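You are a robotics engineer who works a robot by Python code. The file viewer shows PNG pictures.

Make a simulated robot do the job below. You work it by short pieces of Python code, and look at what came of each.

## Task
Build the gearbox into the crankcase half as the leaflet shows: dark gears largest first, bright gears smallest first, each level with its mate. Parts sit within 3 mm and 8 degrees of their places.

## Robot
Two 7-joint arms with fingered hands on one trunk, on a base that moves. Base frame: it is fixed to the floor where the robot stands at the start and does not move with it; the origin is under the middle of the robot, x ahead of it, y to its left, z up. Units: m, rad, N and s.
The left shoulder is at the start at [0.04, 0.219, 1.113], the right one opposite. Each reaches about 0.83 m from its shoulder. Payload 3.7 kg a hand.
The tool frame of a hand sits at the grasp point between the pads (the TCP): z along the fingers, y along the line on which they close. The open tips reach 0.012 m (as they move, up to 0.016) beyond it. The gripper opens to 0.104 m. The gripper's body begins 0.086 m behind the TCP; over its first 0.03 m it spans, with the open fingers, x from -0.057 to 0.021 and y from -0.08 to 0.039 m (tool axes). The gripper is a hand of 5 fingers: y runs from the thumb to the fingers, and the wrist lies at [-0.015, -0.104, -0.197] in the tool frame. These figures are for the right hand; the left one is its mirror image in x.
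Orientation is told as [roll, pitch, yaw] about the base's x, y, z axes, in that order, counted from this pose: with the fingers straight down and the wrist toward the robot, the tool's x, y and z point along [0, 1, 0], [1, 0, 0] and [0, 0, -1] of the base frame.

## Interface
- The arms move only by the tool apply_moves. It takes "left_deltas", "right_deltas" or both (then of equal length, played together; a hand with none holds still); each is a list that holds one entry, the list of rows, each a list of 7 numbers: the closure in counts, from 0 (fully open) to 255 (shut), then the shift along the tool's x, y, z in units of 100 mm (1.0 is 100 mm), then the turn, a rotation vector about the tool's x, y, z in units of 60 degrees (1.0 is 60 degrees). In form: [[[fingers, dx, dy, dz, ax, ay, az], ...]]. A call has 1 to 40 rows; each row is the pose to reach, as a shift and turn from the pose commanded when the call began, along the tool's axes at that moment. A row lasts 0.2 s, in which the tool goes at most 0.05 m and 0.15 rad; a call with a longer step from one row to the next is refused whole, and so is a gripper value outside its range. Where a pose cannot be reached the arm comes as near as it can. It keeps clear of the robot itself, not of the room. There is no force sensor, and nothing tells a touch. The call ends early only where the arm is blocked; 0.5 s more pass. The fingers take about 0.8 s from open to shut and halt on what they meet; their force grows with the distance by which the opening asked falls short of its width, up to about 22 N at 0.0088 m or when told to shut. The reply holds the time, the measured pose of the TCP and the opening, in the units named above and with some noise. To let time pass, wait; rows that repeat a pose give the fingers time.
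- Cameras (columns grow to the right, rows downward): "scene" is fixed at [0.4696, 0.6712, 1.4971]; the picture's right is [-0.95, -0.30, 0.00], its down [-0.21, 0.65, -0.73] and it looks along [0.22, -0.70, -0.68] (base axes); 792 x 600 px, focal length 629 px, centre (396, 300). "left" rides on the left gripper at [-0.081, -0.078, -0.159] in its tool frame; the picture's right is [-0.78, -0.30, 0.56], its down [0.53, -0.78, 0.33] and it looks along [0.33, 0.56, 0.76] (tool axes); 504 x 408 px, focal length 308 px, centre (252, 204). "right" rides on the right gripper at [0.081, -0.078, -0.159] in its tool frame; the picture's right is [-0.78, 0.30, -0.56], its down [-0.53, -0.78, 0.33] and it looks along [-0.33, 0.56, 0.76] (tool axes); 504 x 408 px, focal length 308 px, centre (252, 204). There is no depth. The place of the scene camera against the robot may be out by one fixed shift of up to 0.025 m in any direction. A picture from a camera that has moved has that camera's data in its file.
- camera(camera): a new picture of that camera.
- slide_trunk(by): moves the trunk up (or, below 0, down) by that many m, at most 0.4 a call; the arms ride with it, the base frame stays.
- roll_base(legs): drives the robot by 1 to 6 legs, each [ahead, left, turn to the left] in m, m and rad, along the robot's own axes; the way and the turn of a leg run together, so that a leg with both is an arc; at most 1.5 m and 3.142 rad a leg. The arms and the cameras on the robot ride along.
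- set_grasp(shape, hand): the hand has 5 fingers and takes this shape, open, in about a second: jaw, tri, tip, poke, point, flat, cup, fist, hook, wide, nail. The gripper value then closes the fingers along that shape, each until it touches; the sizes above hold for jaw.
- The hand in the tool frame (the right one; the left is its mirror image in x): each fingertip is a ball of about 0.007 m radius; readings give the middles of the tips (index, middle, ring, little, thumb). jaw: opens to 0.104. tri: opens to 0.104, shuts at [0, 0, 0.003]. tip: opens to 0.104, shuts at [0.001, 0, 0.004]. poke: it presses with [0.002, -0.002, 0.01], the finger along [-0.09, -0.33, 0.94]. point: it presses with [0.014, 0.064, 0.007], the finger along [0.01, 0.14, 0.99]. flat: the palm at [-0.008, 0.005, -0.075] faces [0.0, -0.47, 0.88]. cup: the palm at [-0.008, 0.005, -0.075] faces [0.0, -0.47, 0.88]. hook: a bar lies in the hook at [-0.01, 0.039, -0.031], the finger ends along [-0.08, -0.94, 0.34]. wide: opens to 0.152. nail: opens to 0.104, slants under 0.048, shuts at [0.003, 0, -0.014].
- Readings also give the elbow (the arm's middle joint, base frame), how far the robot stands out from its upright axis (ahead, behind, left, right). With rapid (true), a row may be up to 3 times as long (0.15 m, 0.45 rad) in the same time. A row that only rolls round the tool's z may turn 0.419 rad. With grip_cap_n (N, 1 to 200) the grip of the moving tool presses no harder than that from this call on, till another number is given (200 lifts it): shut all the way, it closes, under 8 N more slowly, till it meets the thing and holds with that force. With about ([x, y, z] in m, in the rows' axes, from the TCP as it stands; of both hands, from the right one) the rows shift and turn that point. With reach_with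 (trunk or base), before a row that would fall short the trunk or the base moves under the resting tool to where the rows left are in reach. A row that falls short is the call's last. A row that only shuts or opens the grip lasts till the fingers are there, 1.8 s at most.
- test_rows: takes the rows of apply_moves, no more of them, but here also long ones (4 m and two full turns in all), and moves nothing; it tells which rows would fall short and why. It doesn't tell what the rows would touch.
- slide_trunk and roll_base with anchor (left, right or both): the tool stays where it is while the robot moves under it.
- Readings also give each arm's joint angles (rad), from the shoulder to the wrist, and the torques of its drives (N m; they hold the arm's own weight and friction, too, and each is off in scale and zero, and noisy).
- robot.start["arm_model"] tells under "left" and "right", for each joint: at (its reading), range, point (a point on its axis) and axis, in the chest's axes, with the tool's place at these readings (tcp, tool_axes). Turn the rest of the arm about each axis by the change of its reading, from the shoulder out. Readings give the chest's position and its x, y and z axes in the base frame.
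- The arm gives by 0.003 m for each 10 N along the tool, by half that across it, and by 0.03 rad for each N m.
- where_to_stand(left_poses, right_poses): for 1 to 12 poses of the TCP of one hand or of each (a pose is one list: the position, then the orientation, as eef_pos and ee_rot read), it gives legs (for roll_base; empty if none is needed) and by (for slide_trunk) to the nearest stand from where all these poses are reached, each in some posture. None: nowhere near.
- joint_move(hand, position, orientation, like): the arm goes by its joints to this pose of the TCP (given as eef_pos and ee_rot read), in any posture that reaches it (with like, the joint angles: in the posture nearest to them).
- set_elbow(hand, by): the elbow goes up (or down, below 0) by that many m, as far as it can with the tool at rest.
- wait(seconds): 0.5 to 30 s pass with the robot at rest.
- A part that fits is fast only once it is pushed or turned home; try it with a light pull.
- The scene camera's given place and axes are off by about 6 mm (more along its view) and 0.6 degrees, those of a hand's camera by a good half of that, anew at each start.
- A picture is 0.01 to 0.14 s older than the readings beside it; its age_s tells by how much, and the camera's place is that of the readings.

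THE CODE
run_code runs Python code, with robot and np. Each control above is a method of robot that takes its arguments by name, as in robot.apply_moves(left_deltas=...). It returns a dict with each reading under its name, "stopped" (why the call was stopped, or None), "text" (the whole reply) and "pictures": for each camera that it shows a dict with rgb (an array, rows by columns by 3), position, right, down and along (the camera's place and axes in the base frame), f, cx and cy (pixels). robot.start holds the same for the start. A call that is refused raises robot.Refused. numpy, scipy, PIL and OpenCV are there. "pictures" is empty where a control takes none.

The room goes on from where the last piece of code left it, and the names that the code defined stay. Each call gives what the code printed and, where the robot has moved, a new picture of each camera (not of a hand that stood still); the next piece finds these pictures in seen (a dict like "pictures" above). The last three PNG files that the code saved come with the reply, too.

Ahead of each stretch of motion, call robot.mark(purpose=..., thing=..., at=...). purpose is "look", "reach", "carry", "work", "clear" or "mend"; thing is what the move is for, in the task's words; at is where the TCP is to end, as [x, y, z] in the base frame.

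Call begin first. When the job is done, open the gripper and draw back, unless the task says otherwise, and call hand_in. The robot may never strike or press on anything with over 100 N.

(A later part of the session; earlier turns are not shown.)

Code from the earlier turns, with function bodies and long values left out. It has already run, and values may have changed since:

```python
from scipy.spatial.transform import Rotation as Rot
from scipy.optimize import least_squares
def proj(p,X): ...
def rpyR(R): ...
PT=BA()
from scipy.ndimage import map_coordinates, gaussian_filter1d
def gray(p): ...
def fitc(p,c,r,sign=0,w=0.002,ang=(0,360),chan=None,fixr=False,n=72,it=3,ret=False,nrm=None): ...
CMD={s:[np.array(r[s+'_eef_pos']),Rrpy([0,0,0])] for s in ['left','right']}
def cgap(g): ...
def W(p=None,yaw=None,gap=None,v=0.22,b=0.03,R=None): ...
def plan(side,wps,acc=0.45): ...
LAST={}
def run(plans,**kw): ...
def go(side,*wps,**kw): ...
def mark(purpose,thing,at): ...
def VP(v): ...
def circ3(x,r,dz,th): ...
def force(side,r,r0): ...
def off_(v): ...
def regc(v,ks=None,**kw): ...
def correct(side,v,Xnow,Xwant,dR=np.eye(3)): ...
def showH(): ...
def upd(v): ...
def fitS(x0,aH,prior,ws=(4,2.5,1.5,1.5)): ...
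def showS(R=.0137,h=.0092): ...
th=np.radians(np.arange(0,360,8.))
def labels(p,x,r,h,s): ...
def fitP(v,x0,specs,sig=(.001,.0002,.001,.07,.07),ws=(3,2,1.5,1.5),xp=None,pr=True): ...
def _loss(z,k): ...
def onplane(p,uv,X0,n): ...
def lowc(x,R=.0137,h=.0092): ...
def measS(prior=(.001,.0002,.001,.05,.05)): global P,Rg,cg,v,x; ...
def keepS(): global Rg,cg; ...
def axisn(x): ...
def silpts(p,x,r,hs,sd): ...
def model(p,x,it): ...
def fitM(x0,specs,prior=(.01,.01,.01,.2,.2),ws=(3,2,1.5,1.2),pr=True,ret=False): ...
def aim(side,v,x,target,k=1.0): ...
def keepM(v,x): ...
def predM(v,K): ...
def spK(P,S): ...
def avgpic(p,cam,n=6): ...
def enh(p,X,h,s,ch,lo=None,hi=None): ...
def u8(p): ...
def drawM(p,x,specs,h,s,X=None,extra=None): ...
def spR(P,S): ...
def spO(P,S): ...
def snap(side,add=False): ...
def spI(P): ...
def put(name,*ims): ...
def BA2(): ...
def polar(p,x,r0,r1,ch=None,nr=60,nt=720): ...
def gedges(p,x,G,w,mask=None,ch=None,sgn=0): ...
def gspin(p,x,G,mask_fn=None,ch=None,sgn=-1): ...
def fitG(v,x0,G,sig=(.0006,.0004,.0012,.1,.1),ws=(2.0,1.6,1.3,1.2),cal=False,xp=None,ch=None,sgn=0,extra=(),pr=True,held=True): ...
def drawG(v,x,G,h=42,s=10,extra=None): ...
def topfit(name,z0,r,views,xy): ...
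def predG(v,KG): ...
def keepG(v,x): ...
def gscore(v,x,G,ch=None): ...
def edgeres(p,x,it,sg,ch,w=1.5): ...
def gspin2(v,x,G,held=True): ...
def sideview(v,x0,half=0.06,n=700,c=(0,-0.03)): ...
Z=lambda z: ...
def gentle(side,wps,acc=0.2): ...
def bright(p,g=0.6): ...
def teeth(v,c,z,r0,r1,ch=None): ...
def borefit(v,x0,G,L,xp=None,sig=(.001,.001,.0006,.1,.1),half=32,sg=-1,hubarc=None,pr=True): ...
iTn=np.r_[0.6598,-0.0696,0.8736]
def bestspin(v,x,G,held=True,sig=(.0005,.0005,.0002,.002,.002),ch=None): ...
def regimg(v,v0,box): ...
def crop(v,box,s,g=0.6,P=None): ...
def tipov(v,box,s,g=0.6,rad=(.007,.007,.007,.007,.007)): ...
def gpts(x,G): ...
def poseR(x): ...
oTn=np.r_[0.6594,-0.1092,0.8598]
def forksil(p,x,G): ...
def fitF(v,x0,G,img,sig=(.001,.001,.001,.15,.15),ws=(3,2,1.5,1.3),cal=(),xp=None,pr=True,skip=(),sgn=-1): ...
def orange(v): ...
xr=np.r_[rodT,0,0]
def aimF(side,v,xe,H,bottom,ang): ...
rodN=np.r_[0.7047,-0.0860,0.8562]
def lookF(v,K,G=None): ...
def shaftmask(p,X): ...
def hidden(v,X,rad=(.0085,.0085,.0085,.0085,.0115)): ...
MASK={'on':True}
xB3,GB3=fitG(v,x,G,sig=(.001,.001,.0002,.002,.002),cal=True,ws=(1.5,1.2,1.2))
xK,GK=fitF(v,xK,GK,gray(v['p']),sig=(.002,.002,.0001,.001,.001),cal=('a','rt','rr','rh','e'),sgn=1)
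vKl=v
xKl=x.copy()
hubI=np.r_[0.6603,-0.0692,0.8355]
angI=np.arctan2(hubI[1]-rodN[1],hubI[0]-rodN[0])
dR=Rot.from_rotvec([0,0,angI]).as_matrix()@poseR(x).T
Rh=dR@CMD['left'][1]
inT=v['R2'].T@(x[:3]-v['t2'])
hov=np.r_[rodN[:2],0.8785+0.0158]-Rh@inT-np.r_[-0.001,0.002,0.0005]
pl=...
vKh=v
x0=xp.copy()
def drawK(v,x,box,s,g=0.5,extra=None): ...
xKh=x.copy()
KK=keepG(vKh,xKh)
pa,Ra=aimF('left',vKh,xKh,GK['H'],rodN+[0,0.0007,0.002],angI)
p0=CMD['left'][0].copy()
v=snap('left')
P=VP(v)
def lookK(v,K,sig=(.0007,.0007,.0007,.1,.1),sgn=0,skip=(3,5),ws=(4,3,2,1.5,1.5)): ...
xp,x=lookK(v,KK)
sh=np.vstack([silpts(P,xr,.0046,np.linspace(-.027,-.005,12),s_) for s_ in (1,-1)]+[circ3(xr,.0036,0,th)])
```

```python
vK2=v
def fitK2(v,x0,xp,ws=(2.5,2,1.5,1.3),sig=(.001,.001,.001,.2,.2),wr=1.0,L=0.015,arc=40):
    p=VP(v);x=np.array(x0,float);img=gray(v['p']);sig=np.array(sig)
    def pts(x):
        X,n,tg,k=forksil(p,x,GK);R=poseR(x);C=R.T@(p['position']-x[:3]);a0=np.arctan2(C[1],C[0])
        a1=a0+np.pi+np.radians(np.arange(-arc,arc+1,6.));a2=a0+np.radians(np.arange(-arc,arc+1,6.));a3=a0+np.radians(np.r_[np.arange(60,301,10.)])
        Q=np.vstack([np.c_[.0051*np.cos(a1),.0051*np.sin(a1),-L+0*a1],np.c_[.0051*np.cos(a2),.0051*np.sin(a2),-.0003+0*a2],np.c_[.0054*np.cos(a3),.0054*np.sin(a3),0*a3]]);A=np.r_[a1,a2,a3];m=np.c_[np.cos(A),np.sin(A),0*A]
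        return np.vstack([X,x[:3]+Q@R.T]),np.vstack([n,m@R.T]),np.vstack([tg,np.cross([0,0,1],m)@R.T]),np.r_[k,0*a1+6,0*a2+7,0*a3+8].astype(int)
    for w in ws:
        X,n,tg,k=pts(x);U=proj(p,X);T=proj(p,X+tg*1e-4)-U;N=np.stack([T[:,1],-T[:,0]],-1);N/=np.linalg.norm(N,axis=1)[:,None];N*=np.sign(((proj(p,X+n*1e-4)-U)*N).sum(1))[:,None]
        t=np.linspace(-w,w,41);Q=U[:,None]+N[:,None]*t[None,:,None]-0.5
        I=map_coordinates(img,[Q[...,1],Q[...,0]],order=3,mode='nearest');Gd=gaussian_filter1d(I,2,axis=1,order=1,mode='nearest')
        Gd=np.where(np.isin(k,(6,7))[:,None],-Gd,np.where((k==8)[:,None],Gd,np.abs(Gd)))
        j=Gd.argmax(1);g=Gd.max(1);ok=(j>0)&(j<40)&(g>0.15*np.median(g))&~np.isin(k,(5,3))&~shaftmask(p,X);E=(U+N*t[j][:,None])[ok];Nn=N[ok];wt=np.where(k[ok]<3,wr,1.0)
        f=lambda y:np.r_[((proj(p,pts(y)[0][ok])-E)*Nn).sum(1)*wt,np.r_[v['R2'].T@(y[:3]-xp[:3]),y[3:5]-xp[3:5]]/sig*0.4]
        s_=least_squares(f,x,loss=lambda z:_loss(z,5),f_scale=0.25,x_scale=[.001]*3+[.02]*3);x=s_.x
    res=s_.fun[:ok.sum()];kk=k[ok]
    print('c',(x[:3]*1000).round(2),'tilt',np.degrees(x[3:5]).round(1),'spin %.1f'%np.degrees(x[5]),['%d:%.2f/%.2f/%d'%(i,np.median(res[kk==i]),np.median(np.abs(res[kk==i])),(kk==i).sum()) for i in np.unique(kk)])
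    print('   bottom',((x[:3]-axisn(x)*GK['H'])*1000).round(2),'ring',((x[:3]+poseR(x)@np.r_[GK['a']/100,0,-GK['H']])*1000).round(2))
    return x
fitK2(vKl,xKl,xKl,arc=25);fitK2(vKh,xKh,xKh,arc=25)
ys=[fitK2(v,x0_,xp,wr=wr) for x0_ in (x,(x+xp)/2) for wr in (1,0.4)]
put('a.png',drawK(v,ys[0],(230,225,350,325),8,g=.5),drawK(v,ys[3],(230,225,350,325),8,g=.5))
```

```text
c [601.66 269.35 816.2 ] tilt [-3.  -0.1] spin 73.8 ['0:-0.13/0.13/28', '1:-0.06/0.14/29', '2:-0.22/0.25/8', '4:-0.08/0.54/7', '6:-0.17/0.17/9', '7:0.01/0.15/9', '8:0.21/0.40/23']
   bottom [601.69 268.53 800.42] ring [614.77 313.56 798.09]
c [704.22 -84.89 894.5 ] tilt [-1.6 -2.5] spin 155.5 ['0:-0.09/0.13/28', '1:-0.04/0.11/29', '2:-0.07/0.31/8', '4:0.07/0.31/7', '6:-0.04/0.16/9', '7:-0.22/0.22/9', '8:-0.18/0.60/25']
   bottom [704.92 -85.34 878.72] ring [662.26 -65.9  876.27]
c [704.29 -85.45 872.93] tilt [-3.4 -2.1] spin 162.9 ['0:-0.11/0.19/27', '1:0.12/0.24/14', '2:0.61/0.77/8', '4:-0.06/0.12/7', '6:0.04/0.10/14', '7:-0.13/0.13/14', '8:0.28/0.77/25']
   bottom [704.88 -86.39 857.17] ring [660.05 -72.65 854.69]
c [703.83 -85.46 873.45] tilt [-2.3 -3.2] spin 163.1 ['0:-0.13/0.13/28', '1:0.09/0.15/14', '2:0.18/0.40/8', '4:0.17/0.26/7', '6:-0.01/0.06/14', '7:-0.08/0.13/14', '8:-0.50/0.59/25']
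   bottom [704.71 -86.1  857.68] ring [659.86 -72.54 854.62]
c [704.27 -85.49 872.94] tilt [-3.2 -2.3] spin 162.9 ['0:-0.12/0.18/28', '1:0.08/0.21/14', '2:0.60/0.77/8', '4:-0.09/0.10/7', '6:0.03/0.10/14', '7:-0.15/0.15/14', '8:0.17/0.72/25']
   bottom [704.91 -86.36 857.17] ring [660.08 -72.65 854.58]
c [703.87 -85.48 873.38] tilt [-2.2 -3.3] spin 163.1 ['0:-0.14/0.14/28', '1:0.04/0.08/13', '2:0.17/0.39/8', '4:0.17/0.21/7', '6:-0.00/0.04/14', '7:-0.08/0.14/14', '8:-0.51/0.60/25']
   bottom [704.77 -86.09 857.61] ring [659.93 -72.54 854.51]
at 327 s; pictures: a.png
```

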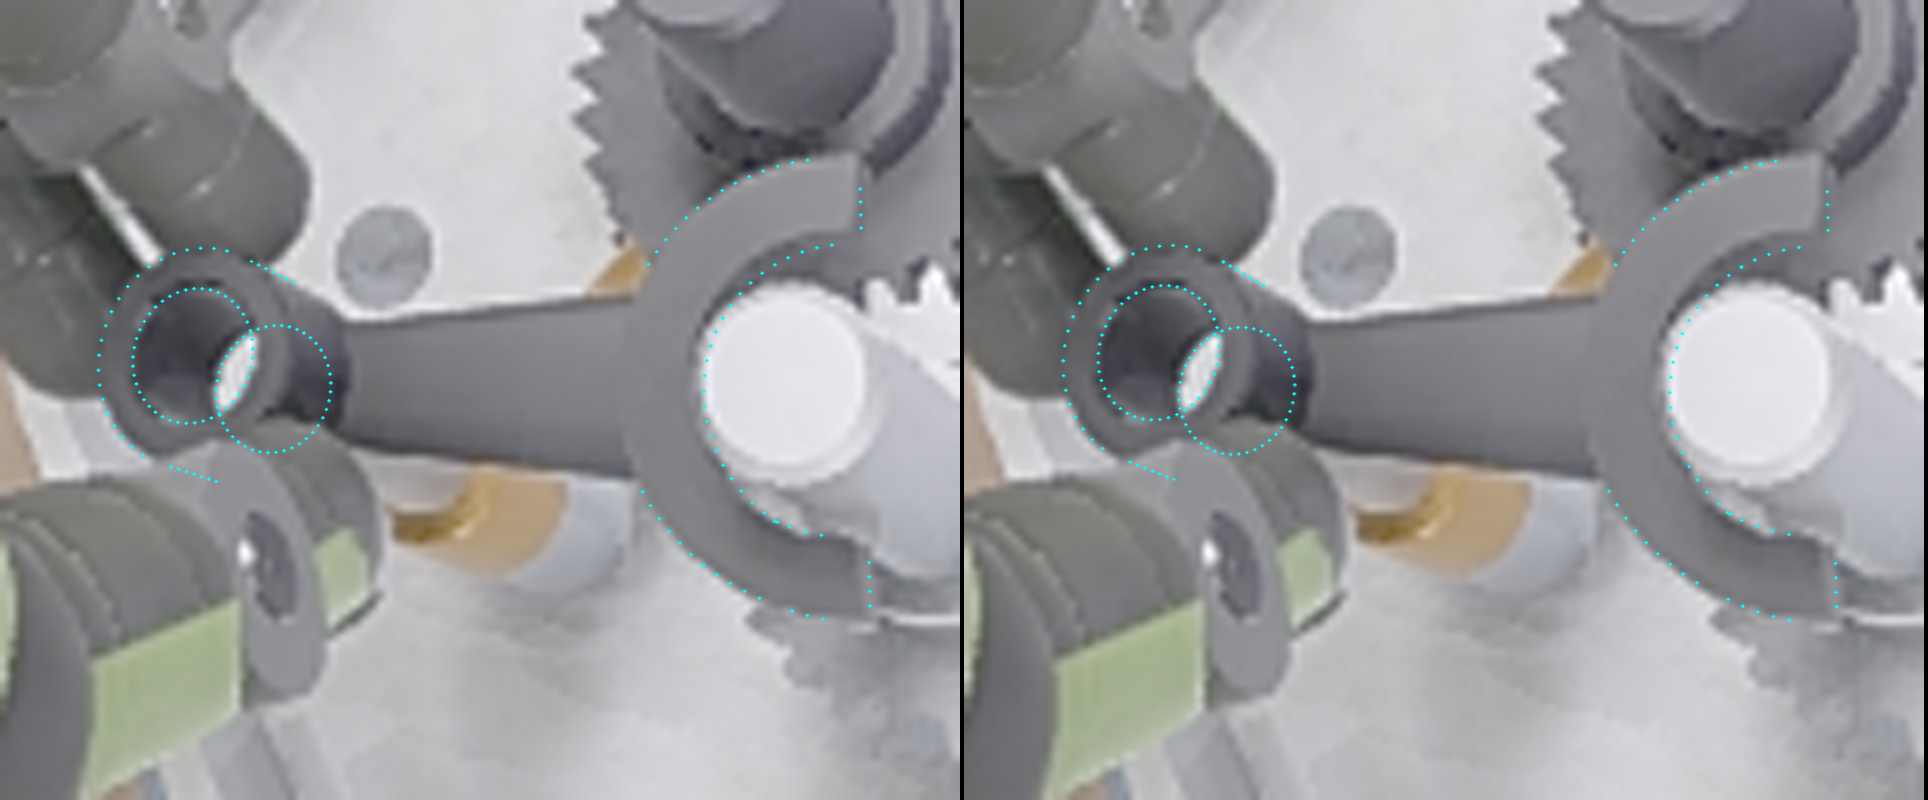

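```python
xe=np.mean(ys,0);KK=keepG(v,xe)
pa,Ra=aimF('left',v,xe,GK['H'],np.r_[0.70475,-0.0860,0.8572],angI+np.radians(0.3));print(pa,np.degrees(rpyR(Ra)))
mark('carry','dark fork',pa-[0,0,0.009])
p0,Rc=CMD['left'];p0=p0.copy();free=LAST['r']
Rm=Rot.from_rotvec(Rot.from_matrix(Ra@Rc.T).as_rotvec()*0.6).as_matrix()@Rc
rows=[(p0+(pa-p0)*0.6,Rm,255),(pa,Ra,255)]+[(pa-[0,0,z],Ra,255) for z in (0.0015,0.0035,0.006,0.009)]
r=run({'left':rows});print(force('left',r,free).round(1))
v=snap('left');v['p']=avgpic(v['p'],'left',4);regc(v,['b','c','dnear','dfar','D4']);P=VP(v)
xp,x=lookK(v,KK)
put('a.png',drawK(v,xp,(230,225,350,325),8,g=.6,extra=circ3(xr,.0036,0,th)),crop(v,(230,225,350,325),8,g=0.6))
```

```text
[ 0.70437357 -0.08857631  0.8701962 ] [ -7.43067397   2.13314462 -84.73248139]
left t 328.7 rows 6 pos [703.8 -86.  862.2] err [-0.6  2.6  1. ] rot [ -7.5   2.2 -84.6] gap 0.0078 q [ 1.43  0.33 -1.56  1.3   1.89 -1.04 -0.6 ]
   tips [[-5.4, 11.0, 4.5], [11.0, 9.0, 4.0], [27.9, 4.3, 0.7], [42.3, 5.5, -12.3], [-0.2, -15.2, 2.6]]
[ 0.9 -1.1 -0.9]
left tcp(cam) [703.39 -86.78 863.34] -cmd [-0.98  1.8   2.14] rot [ -7.46   2.18 -84.68]
reg ['b', 'c', 'dnear', 'dfar', 'D4'] res px [ 0.21 -0.12 -0.2   0.11  0.06  0.04  0.05 -0.05 -0.09  0.06] 
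  tcp [702.2  -84.7  861.75] -cmd [-2.18  3.87  0.56] [ -7.51   2.35 -84.71]
pred [704.53 -84.72 863.63] [1.000e-01 1.000e-01 1.596e+02] bottom [704.49 -84.68 847.83]
c [703.67 -83.85 862.56] tilt [-16.9  -4.5] droop 11.3 roll -13.1 spin 154.0 moved [-0.63 -0.9   1.2 ] ['0.13/0.54/28', '-0.40/0.48/17', '0.13/0.13/8']
   bottom [704.89 -88.45 847.49] ring [663.07 -69.25 838.23]
at 329 s; pictures: scene, left, a.png
```

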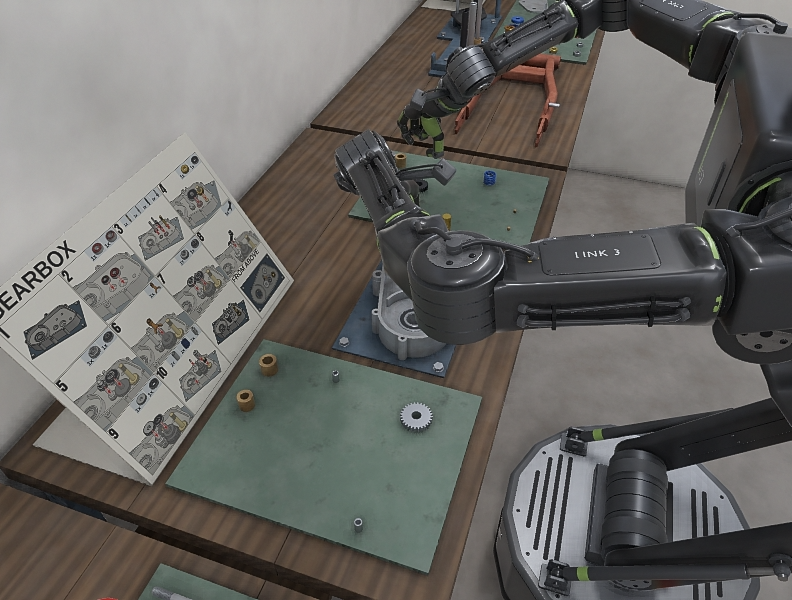

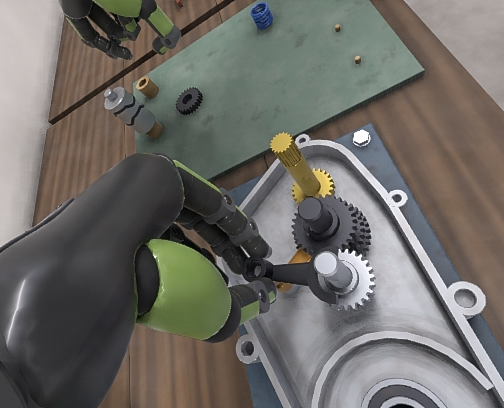

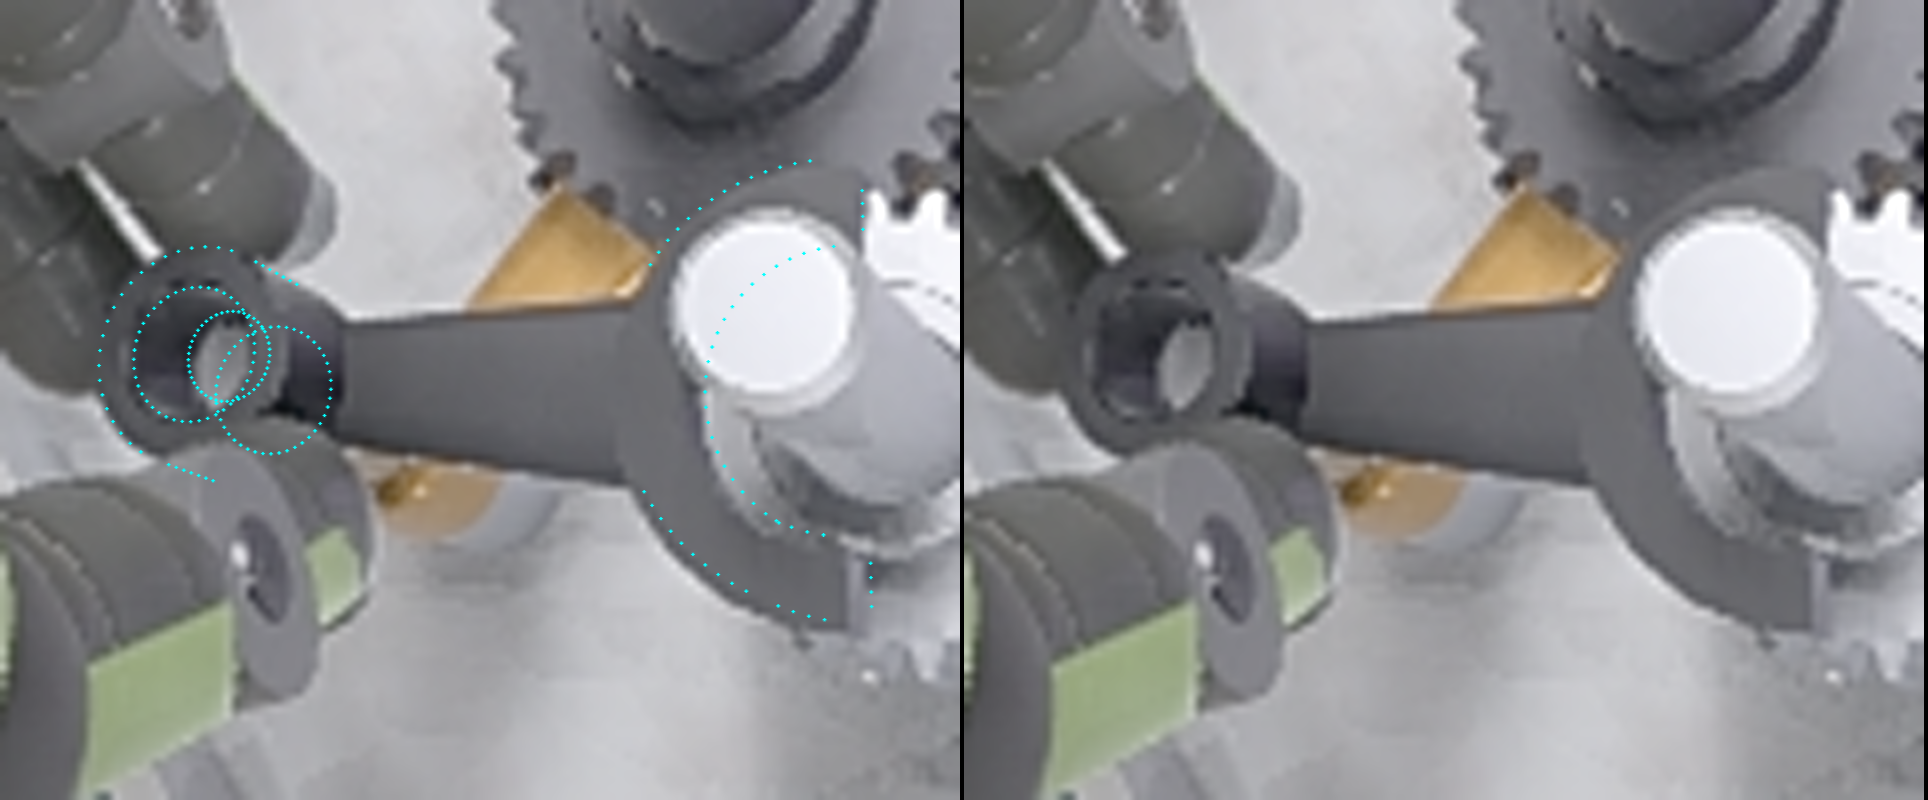

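```python
def fitK3(v,x0,zp,ws=(3,2,1.5,1.3),st=0.035):
    """fork on the rod: sleeve held near the rod's axis"""
    p=VP(v);x=np.array(x0,float);img=gray(v['p'])
    for w in ws:
        X,n,tg,k=forksil(p,x,GK);U=proj(p,X);T=proj(p,X+tg*1e-4)-U;N=np.stack([T[:,1],-T[:,0]],-1);N/=np.linalg.norm(N,axis=1)[:,None];N*=np.sign(((proj(p,X+n*1e-4)-U)*N).sum(1))[:,None]
        t=np.linspace(-w,w,41);Q=U[:,None]+N[:,None]*t[None,:,None]-0.5
        I=map_coordinates(img,[Q[...,1],Q[...,0]],order=3,mode='nearest');Gd=gaussian_filter1d(I,2,axis=1,order=1,mode='nearest')
        j=Gd.argmax(1);g=Gd.max(1);ok=(j>0)&(j<40)&(g>0.2*np.percentile(g,75))&~np.isin(k,(5,3))&~shaftmask(p,X+n*0.0008);E=(U+N*t[j][:,None])[ok];Nn=N[ok]
        f=lambda y:np.r_[((proj(p,forksil(p,y,GK)[0][ok])-E)*Nn).sum(1),np.r_[(y[:3]-axisn(y)*0.006)[:2]-rodN[:2],y[2]-zp,y[3:5]]/np.r_[.0005,.0005,.0008,st,st]*0.5]
        s_=least_squares(f,x,loss=lambda z:_loss(z,5),f_scale=0.25,x_scale=[.001]*3+[.02]*3);x=s_.x
    res=s_.fun[:ok.sum()];kk=k[ok];ring=x[:3]+poseR(x)@np.r_[GK['a']/100,0,-GK['H']]
    print('c',(x[:3]*1000).round(2),'tilt',np.degrees(x[3:5]).round(1),'spin %.1f'%np.degrees(x[5]),['%d:%.2f/%.2f/%d'%(i,np.median(res[kk==i]),np.median(np.abs(res[kk==i])),(kk==i).sum()) for i in np.unique(kk)],'ring',(ring*1000).round(2))
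    return x,ring
x0=xp.copy();x0[5]-=0.01;x0[4]=-0.03
x,ring=fitK3(v,x0,xp[2]-0.0005)
MASK['on']=True
xg=bestspin(v,np.r_[hubI,0,0,0],GB3);xg=fitG(v,xg,GB3,sig=(.001,.001,.0003,.005,.005))
put('a.png',drawK(v,x,(230,225,385,325),8,g=.6,extra=gpts(xg,GB3)[0]))
```

```text
c [704.98 -85.26 862.61] tilt [0.  0.5] spin 157.7 ['0:0.03/0.11/18', '1:-0.24/0.24/12', '2:1.08/1.08/7', '4:0.39/0.39/6'] ring [661.4  -67.43 847.22]
[np.float32(19.8), np.float32(19.8), np.float32(14.9), np.float32(15.9), np.float32(15.9), np.float32(15.4), np.float32(19.8), np.float32(19.9)]
c [660.41 -69.11 835.5 ] tilt [-0.  0.] spin 14.6 moved in tool [ 0.   -0.   -0.01] res ['-0.02/0.10/16', '0.10/0.11/16', '-0.00/0.16/29', '0.00/0.12/9', '-0.12/0.38/24']
at 329 s; pictures: a.png
```

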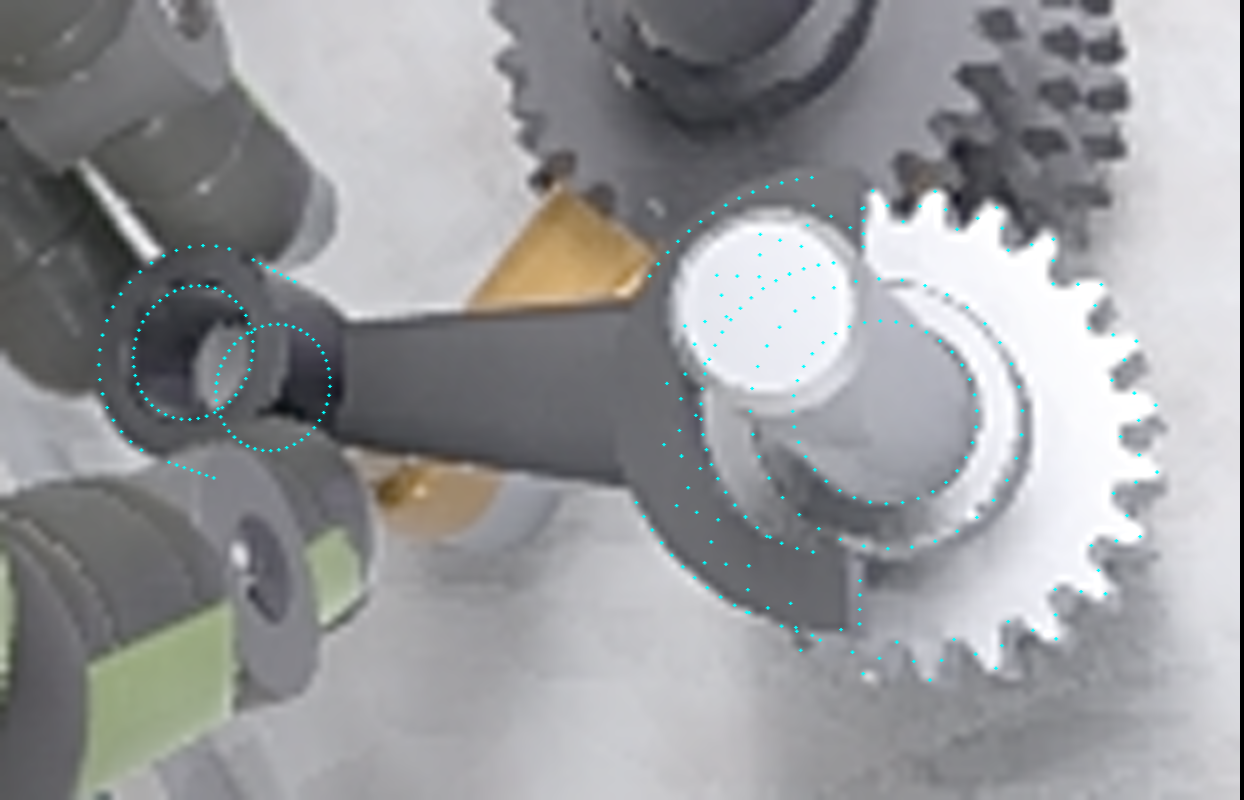

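```python
KK=keepG(v,x);sl=x[:3]-axisn(x)*0.006
pa,Ra=correct('left',v,sl,sl+[0.0,-0.0008,-0.0095],Rot.from_rotvec([0,0,np.radians(0.8)]).as_matrix())
mark('carry','dark fork',pa-[0,0,0.009])
r=go('left',W(pa,R=Ra,v=0.02));print(force('left',r,free).round(1))
v=snap('left');v['p']=avgpic(v['p'],'left',4);regc(v,['b','c','dnear','dfar','D4']);P=VP(v)
xp=predG(v,KK);print((xp[:3]*1000).round(2),np.degrees(xp[3:]).round(1))
x,ring=fitK3(v,xp,xp[2]);xg=fitG(v,xg,GB3,sig=(.001,.001,.0003,.005,.005));perpI=np.r_[0.354,0.935,0];print('lat',(ring-xg[:3])@perpI*1000)
put('a.png',drawK(v,x,(230,215,370,325),7,g=.7,extra=circ3(xg[:5],.0106,0,th)),crop(v,(230,215,370,325),7,g=.7))
```

```text
left t 329.9 rows 3 pos [703.6 -88.2 853. ] err [-0.8  1.2  1.3] rot [ -7.6   2.2 -84.1] gap 0.0079 q [ 1.42  0.32 -1.57  1.29  1.88 -1.02 -0.6 ]
   tips [[-5.4, 11.0, 4.5], [11.0, 9.0, 4.0], [27.9, 4.3, 0.7], [42.3, 5.5, -12.3], [-0.2, -15.2, 2.6]]
[ 1.  -0.3 -1.2]
left tcp(cam) [704.14 -88.43 852.87] -cmd [-0.23  0.98  1.18] rot [ -7.6    2.28 -84.19]
reg ['b', 'c', 'dnear', 'dfar', 'D4'] res px [ 0.18 -0.15 -0.2   0.12  0.12  0.04 -0.   -0.06 -0.1   0.08] 
  tcp [702.84 -86.37 852.95] -cmd [-1.53  3.05  1.25] [ -7.64   2.44 -84.19]
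[705.63 -86.89 853.79] [1.000e-01 7.000e-01 1.582e+02]
c [705.62 -86.78 854.41] tilt [1.6 1.2] spin 158.3 ['0:0.03/0.07/15', '1:-0.10/0.45/11', '2:0.56/0.98/8', '4:0.05/0.09/6'] ring [661.68 -69.   840.03]
c [660.56 -69.16 835.53] tilt [-0.1  0.1] spin 14.6 moved in tool [ 0.13  0.07 -0.05] res ['-0.18/0.22/17', '0.05/0.07/15', '-0.03/0.18/30', '0.20/0.20/8', '0.71/0.76/23']
lat 0.5559946519916558
at 330 s; pictures: scene, left, a.png
```

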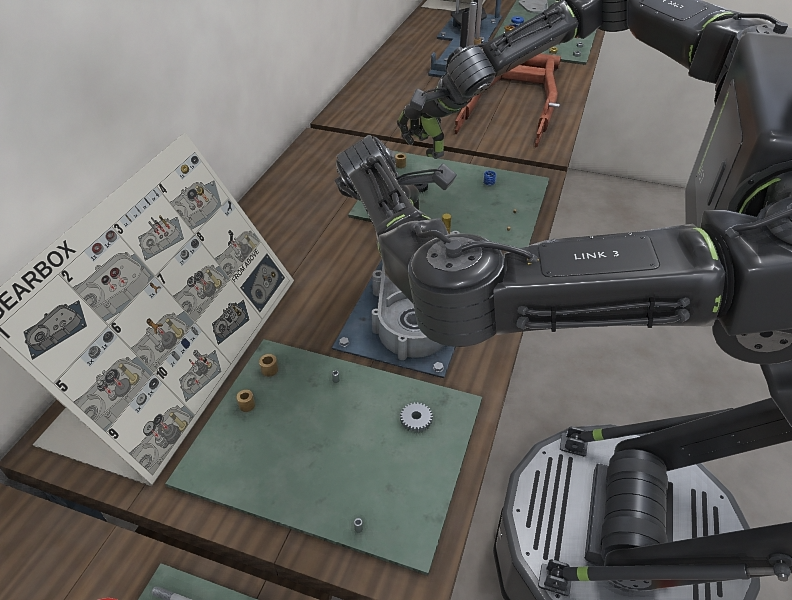

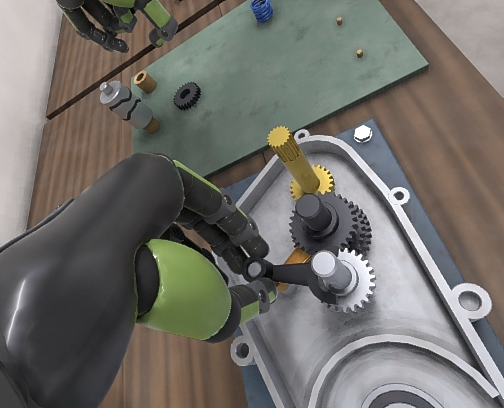

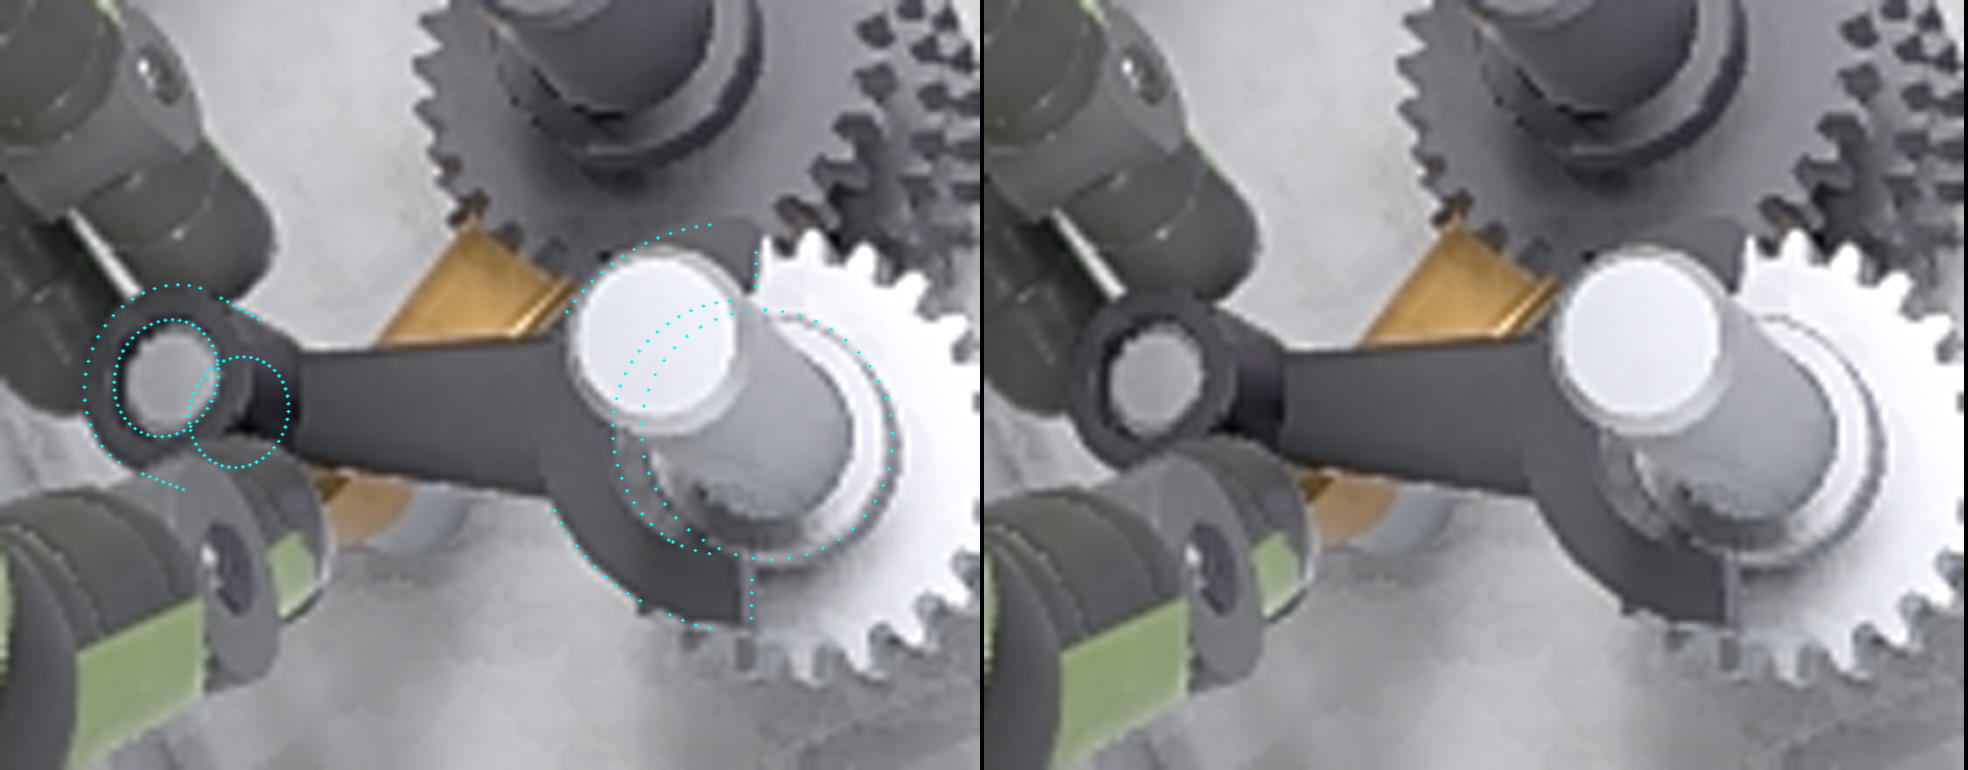

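```python
KK=keepG(v,x);p0,Rc=CMD['left'];p0=p0.copy()
pa=p0+[-0.0005,0.0001,0]
r=run({'left':[(pa-[0,0,z],Rc,255) for z in (0.0012,0.0028,0.0044,0.006)]});print(force('left',r,free).round(1))
v=snap('left');v['p']=avgpic(v['p'],'left',4);regc(v,['b','c','dnear','dfar','D4']);P=VP(v)
xp=predG(v,KK);print((xp[:3]*1000).round(2),np.degrees(xp[3:]).round(1))
x,ring=fitK3(v,xp,xp[2]);print('lat',(ring-xg[:3])@perpI*1000)
put('a.png',drawK(v,xp,(230,215,370,325),7,g=.7,extra=circ3(xg[:5],.0106,0,th)),crop(v,(230,215,370,325),7,g=.7))
```

```text
left t 331.0 rows 4 pos [703.4 -87.8 847.8] err [-0.5  1.5  2.1] rot [ -7.4   2.2 -84.2] gap 0.0079 q [ 1.4   0.32 -1.57  1.28  1.87 -1.02 -0.6 ]
   tips [[-5.4, 11.0, 4.5], [11.0, 9.0, 4.0], [27.9, 4.3, 0.7], [42.3, 5.5, -12.3], [-0.2, -15.2, 2.6]]
[ 1.4 -1.  -1.3]
left tcp(cam) [704.33 -88.25 846.02] -cmd [0.47 1.06 0.32] rot [ -7.63   2.22 -84.13]
reg ['b', 'c', 'dnear', 'dfar', 'D4'] res px [ 0.26 -0.01 -0.03  0.03  0.02 -0.06 -0.11  0.06 -0.05  0.01] 
  tcp [702.56 -86.03 847.18] -cmd [-1.3   3.29  1.48] [ -7.64   2.42 -84.2 ]
[705.37 -86.46 848.63] [  1.6   1.2 158.3]
c [705.18 -86.   848.83] tilt [1.  1.5] spin 158.2 ['0:-0.08/0.29/14', '1:-0.10/0.91/11', '2:-0.12/0.15/8', '4:-0.05/0.14/6'] ring [661.18 -68.31 834.51]
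lat 1.023813242824749
at 331 s; pictures: scene, left, a.png
```

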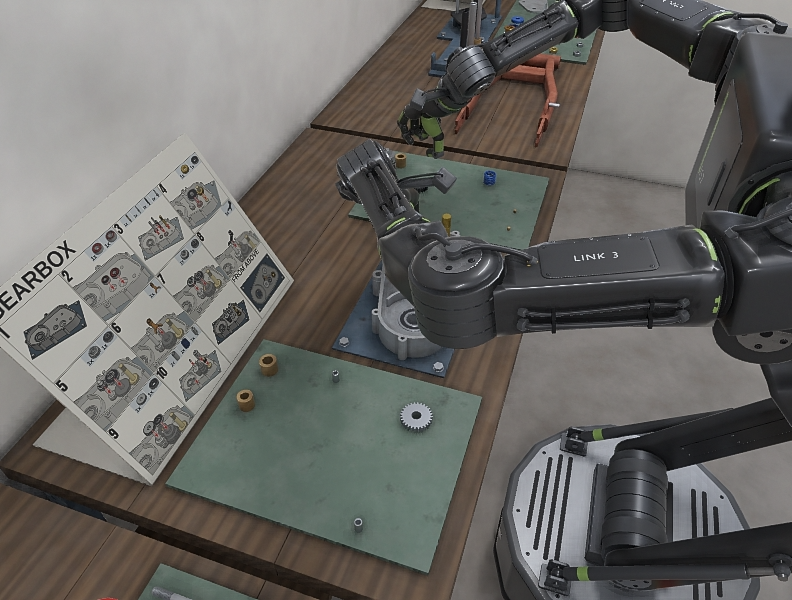

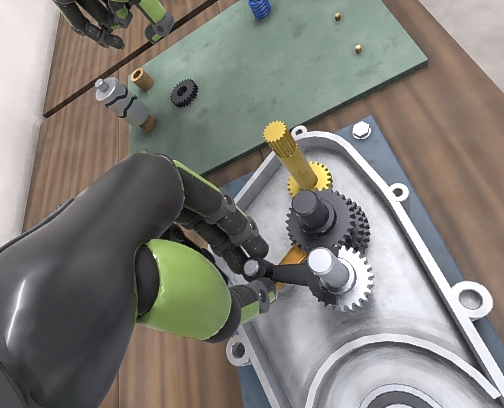

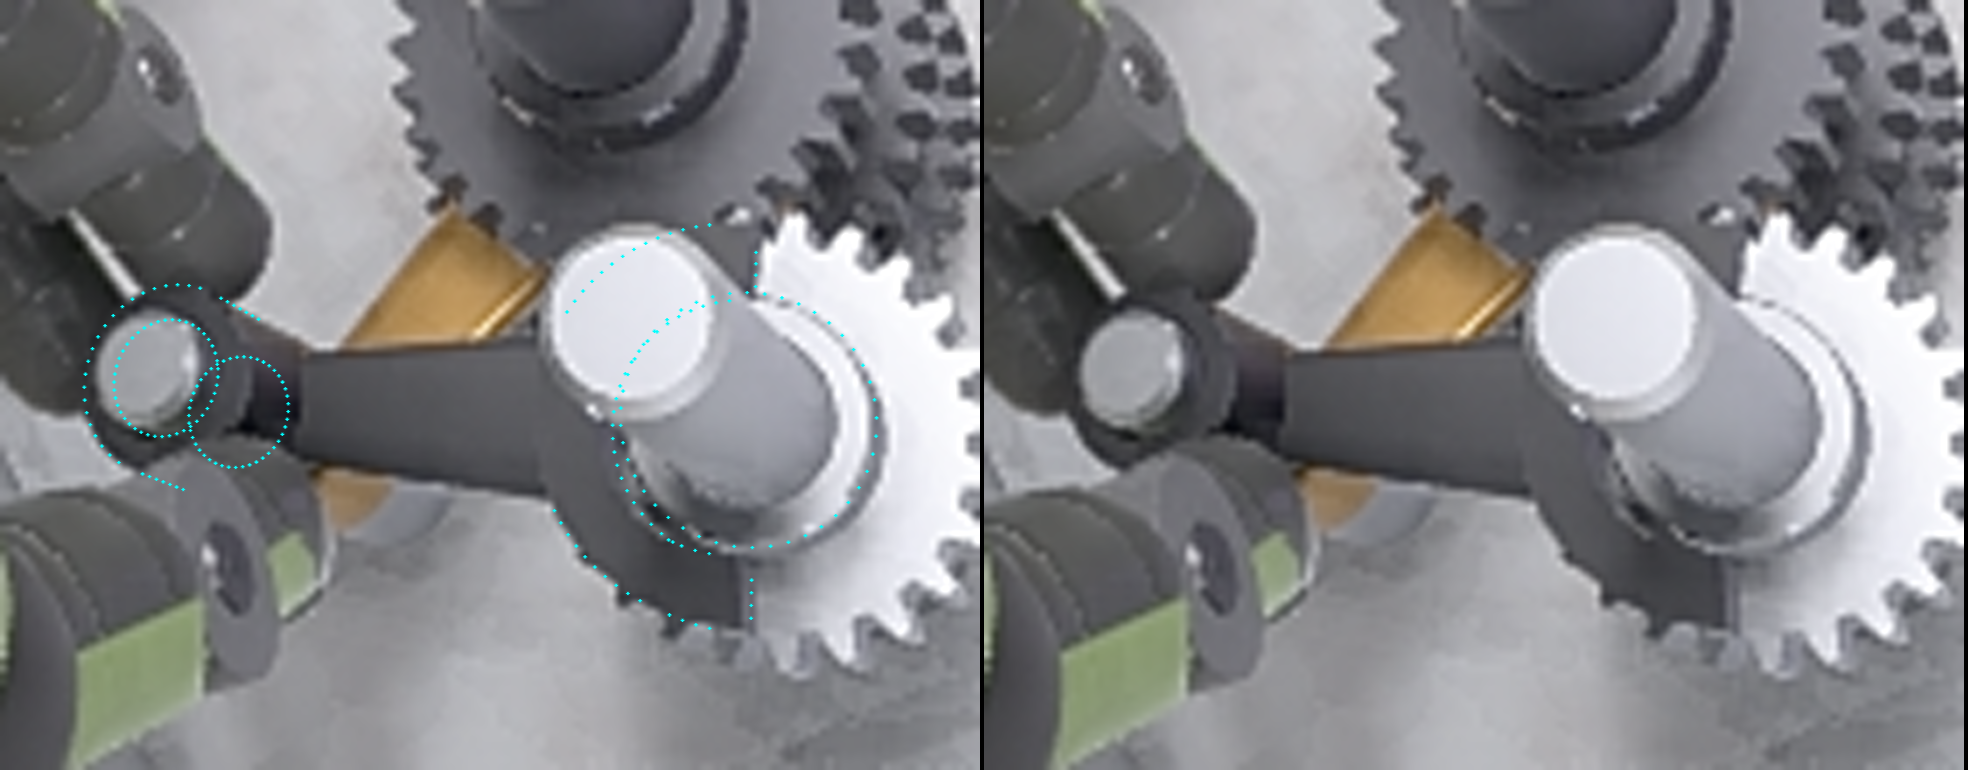

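```python
p0,Rc=CMD['left'];p0=p0.copy()
pa=p0+[-0.0002,-0.0002,0]
r=run({'left':[(pa-[0,0,z],Rc,255) for z in (0.0015,0.003,0.0042,0.0049)]});print(force('left',r,free).round(1))
v=snap('left');v['p']=avgpic(v['p'],'left',4);regc(v,['b','c','dnear','dfar','D4']);P=VP(v)
xp=predG(v,KK);print((xp[:3]*1000).round(2),np.degrees(xp[3:]).round(1))
x,ring=fitK3(v,xp,xp[2]);print('lat',(ring-xg[:3])@perpI*1000)
put('a.png',drawK(v,xp,(230,215,370,325),7,g=.7,extra=circ3(xg[:5],.0106,0,th)),crop(v,(230,215,370,325),7,g=.7))
```

```text
left t 332.0 rows 4 pos [702.5 -88.6 842.4] err [-1.2  0.9  1.6] rot [ -7.4   2.2 -84.2] gap 0.0081 q [ 1.4   0.32 -1.57  1.28  1.87 -1.01 -0.6 ]
   tips [[-5.4, 11.0, 4.5], [11.0, 9.0, 4.0], [27.9, 4.3, 0.7], [42.3, 5.5, -12.3], [-1.6, -15.1, 2.3]]
[ 1.2 -0.1 -0.2]
left tcp(cam) [703.8  -88.03 841.64] -cmd [0.13 1.48 0.84] rot [ -7.5    2.31 -84.11]
reg ['b', 'c', 'dnear', 'dfar', 'D4'] res px [ 0.02  0.03 -0.11  0.03  0.15  0.03 -0.04 -0.09 -0.02 -0.  ] 
  tcp [702.28 -86.57 842.37] -cmd [-1.38  2.94  1.57] [ -7.58   2.43 -84.17]
[705.07 -86.98 843.84] [  1.6   1.2 158.3]
c [704.87 -86.52 844.61] tilt [1.4 2.7] spin 159.6 ['0:-0.28/0.30/14', '1:0.06/0.45/13', '2:-0.40/0.40/8', '4:-0.08/0.08/5'] ring [660.19 -69.79 831.29]
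lat -0.7181872749420756
at 332 s; pictures: scene, left, a.png
```

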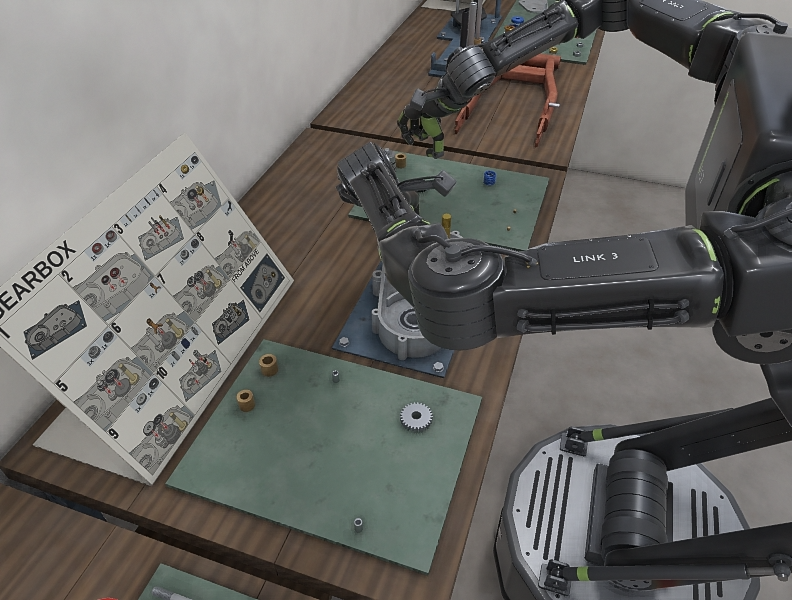

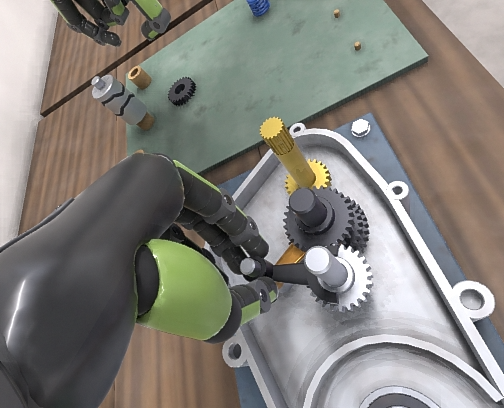

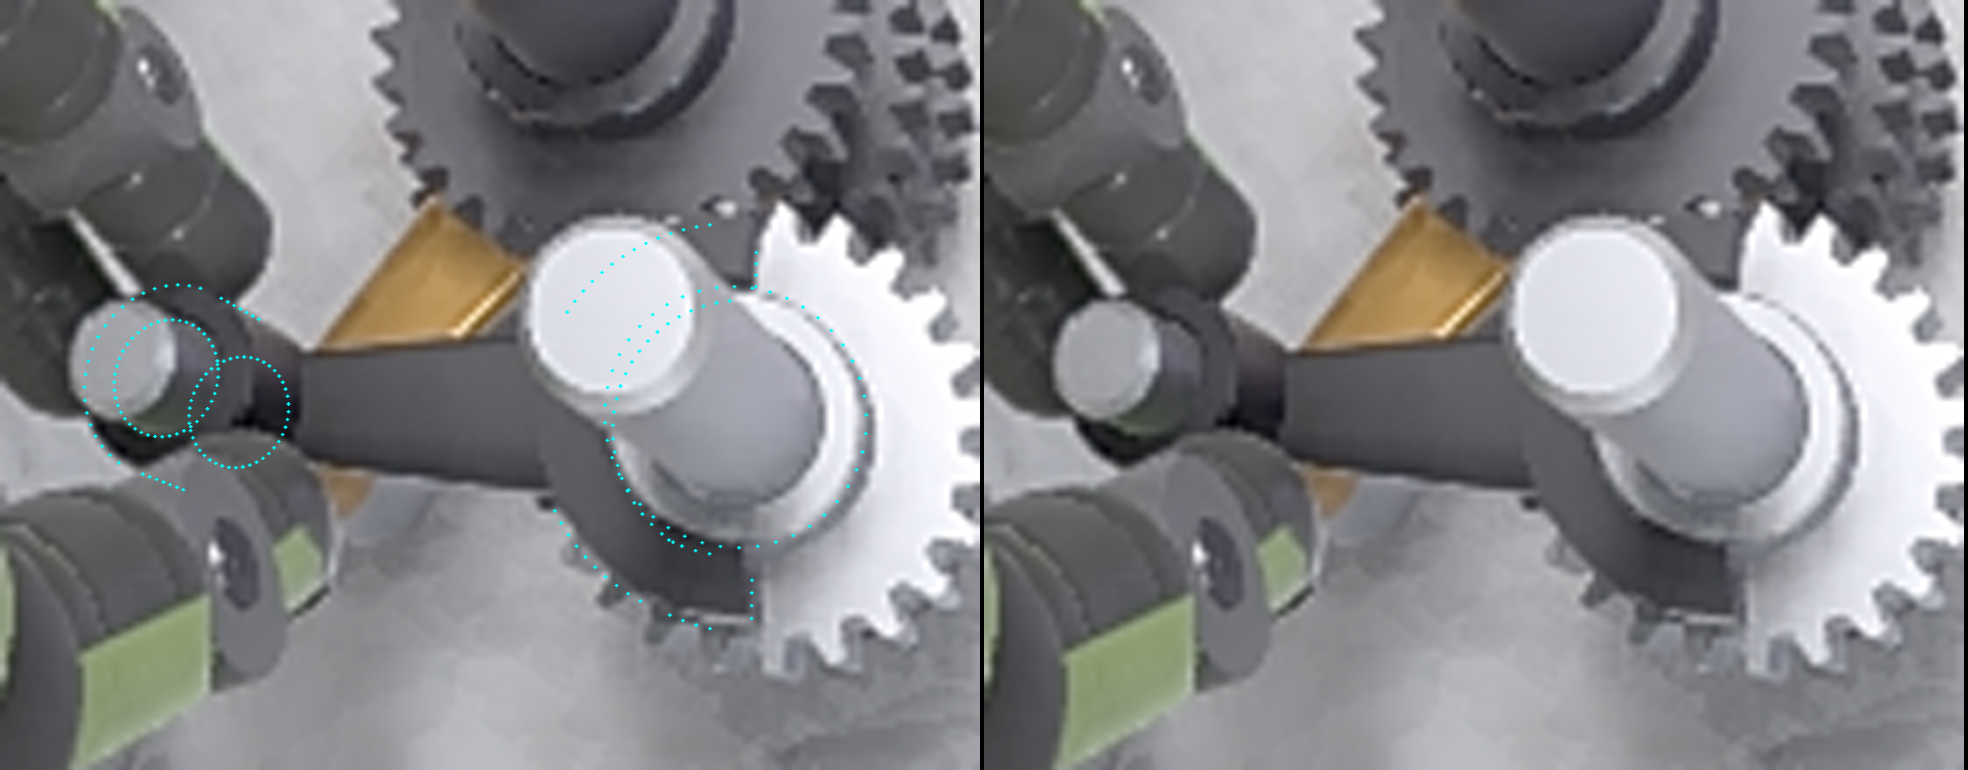

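```python
p0,Rc=CMD['left'];p0=p0.copy()
mark('clear','dark fork',p0+[0,0,0.058])
g=cgap(0.026)
rows=[(p0+[0,0,0.0005],Rc,g)]+[(p0+[0.0005*k,0,z],Rc,g) for k,z in ((0,0.004),(0,0.016),(1,0.035),(2,0.051),(3,0.058))]
r=run({'left':rows})
v=snap('left');v['p']=avgpic(v['p'],'left',4);regc(v,['b','c','dnear','dfar','D4','drum']);vKdone=v
x,ring=fitK3(v,np.r_[rodN[:2],0.8447,0,0,angI],0.8447)
put('a.png',drawK(v,x,(260,225,400,335),7,g=.7),crop(v,(260,225,400,335),7,g=.7))
```

```text
left t 334.4 rows 6 pos [705.6 -88.6 899.4] err [0.4 0.9 0.6] rot [ -7.4   2.2 -84.1] gap 0.026 q [ 1.49  0.33 -1.54  1.31  1.92 -1.08 -0.56]
   tips [[-6.7, 20.4, 4.9], [10.7, 20.2, 4.4], [28.6, 19.5, 1.2], [42.2, 23.0, -11.3], [0.1, -22.3, 3.6]]
left tcp(cam) [706.42 -87.87 898.21] -cmd [ 1.25  1.65 -0.58] rot [ -7.55   2.13 -84.03]
reg ['b', 'c', 'dnear', 'dfar', 'D4', 'drum'] res px [ 0.21 -0.03 -0.02  0.05  0.06 -0.08 -0.09  0.08  0.01  0.04 -0.12 -0.04] 
  tcp [704.75 -86.19 899.38] -cmd [-0.41  3.33  0.59] [ -7.63   2.36 -84.15]
c [704.43 -86.27 844.64] tilt [ 0.2 -0.3] spin 159.1 ['0:0.00/0.07/17', '1:-0.06/0.14/14', '2:-0.02/0.05/8', '4:-0.06/0.06/7'] ring [660.65 -69.48 828.68]
at 334 s; pictures: scene, left, a.png
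```

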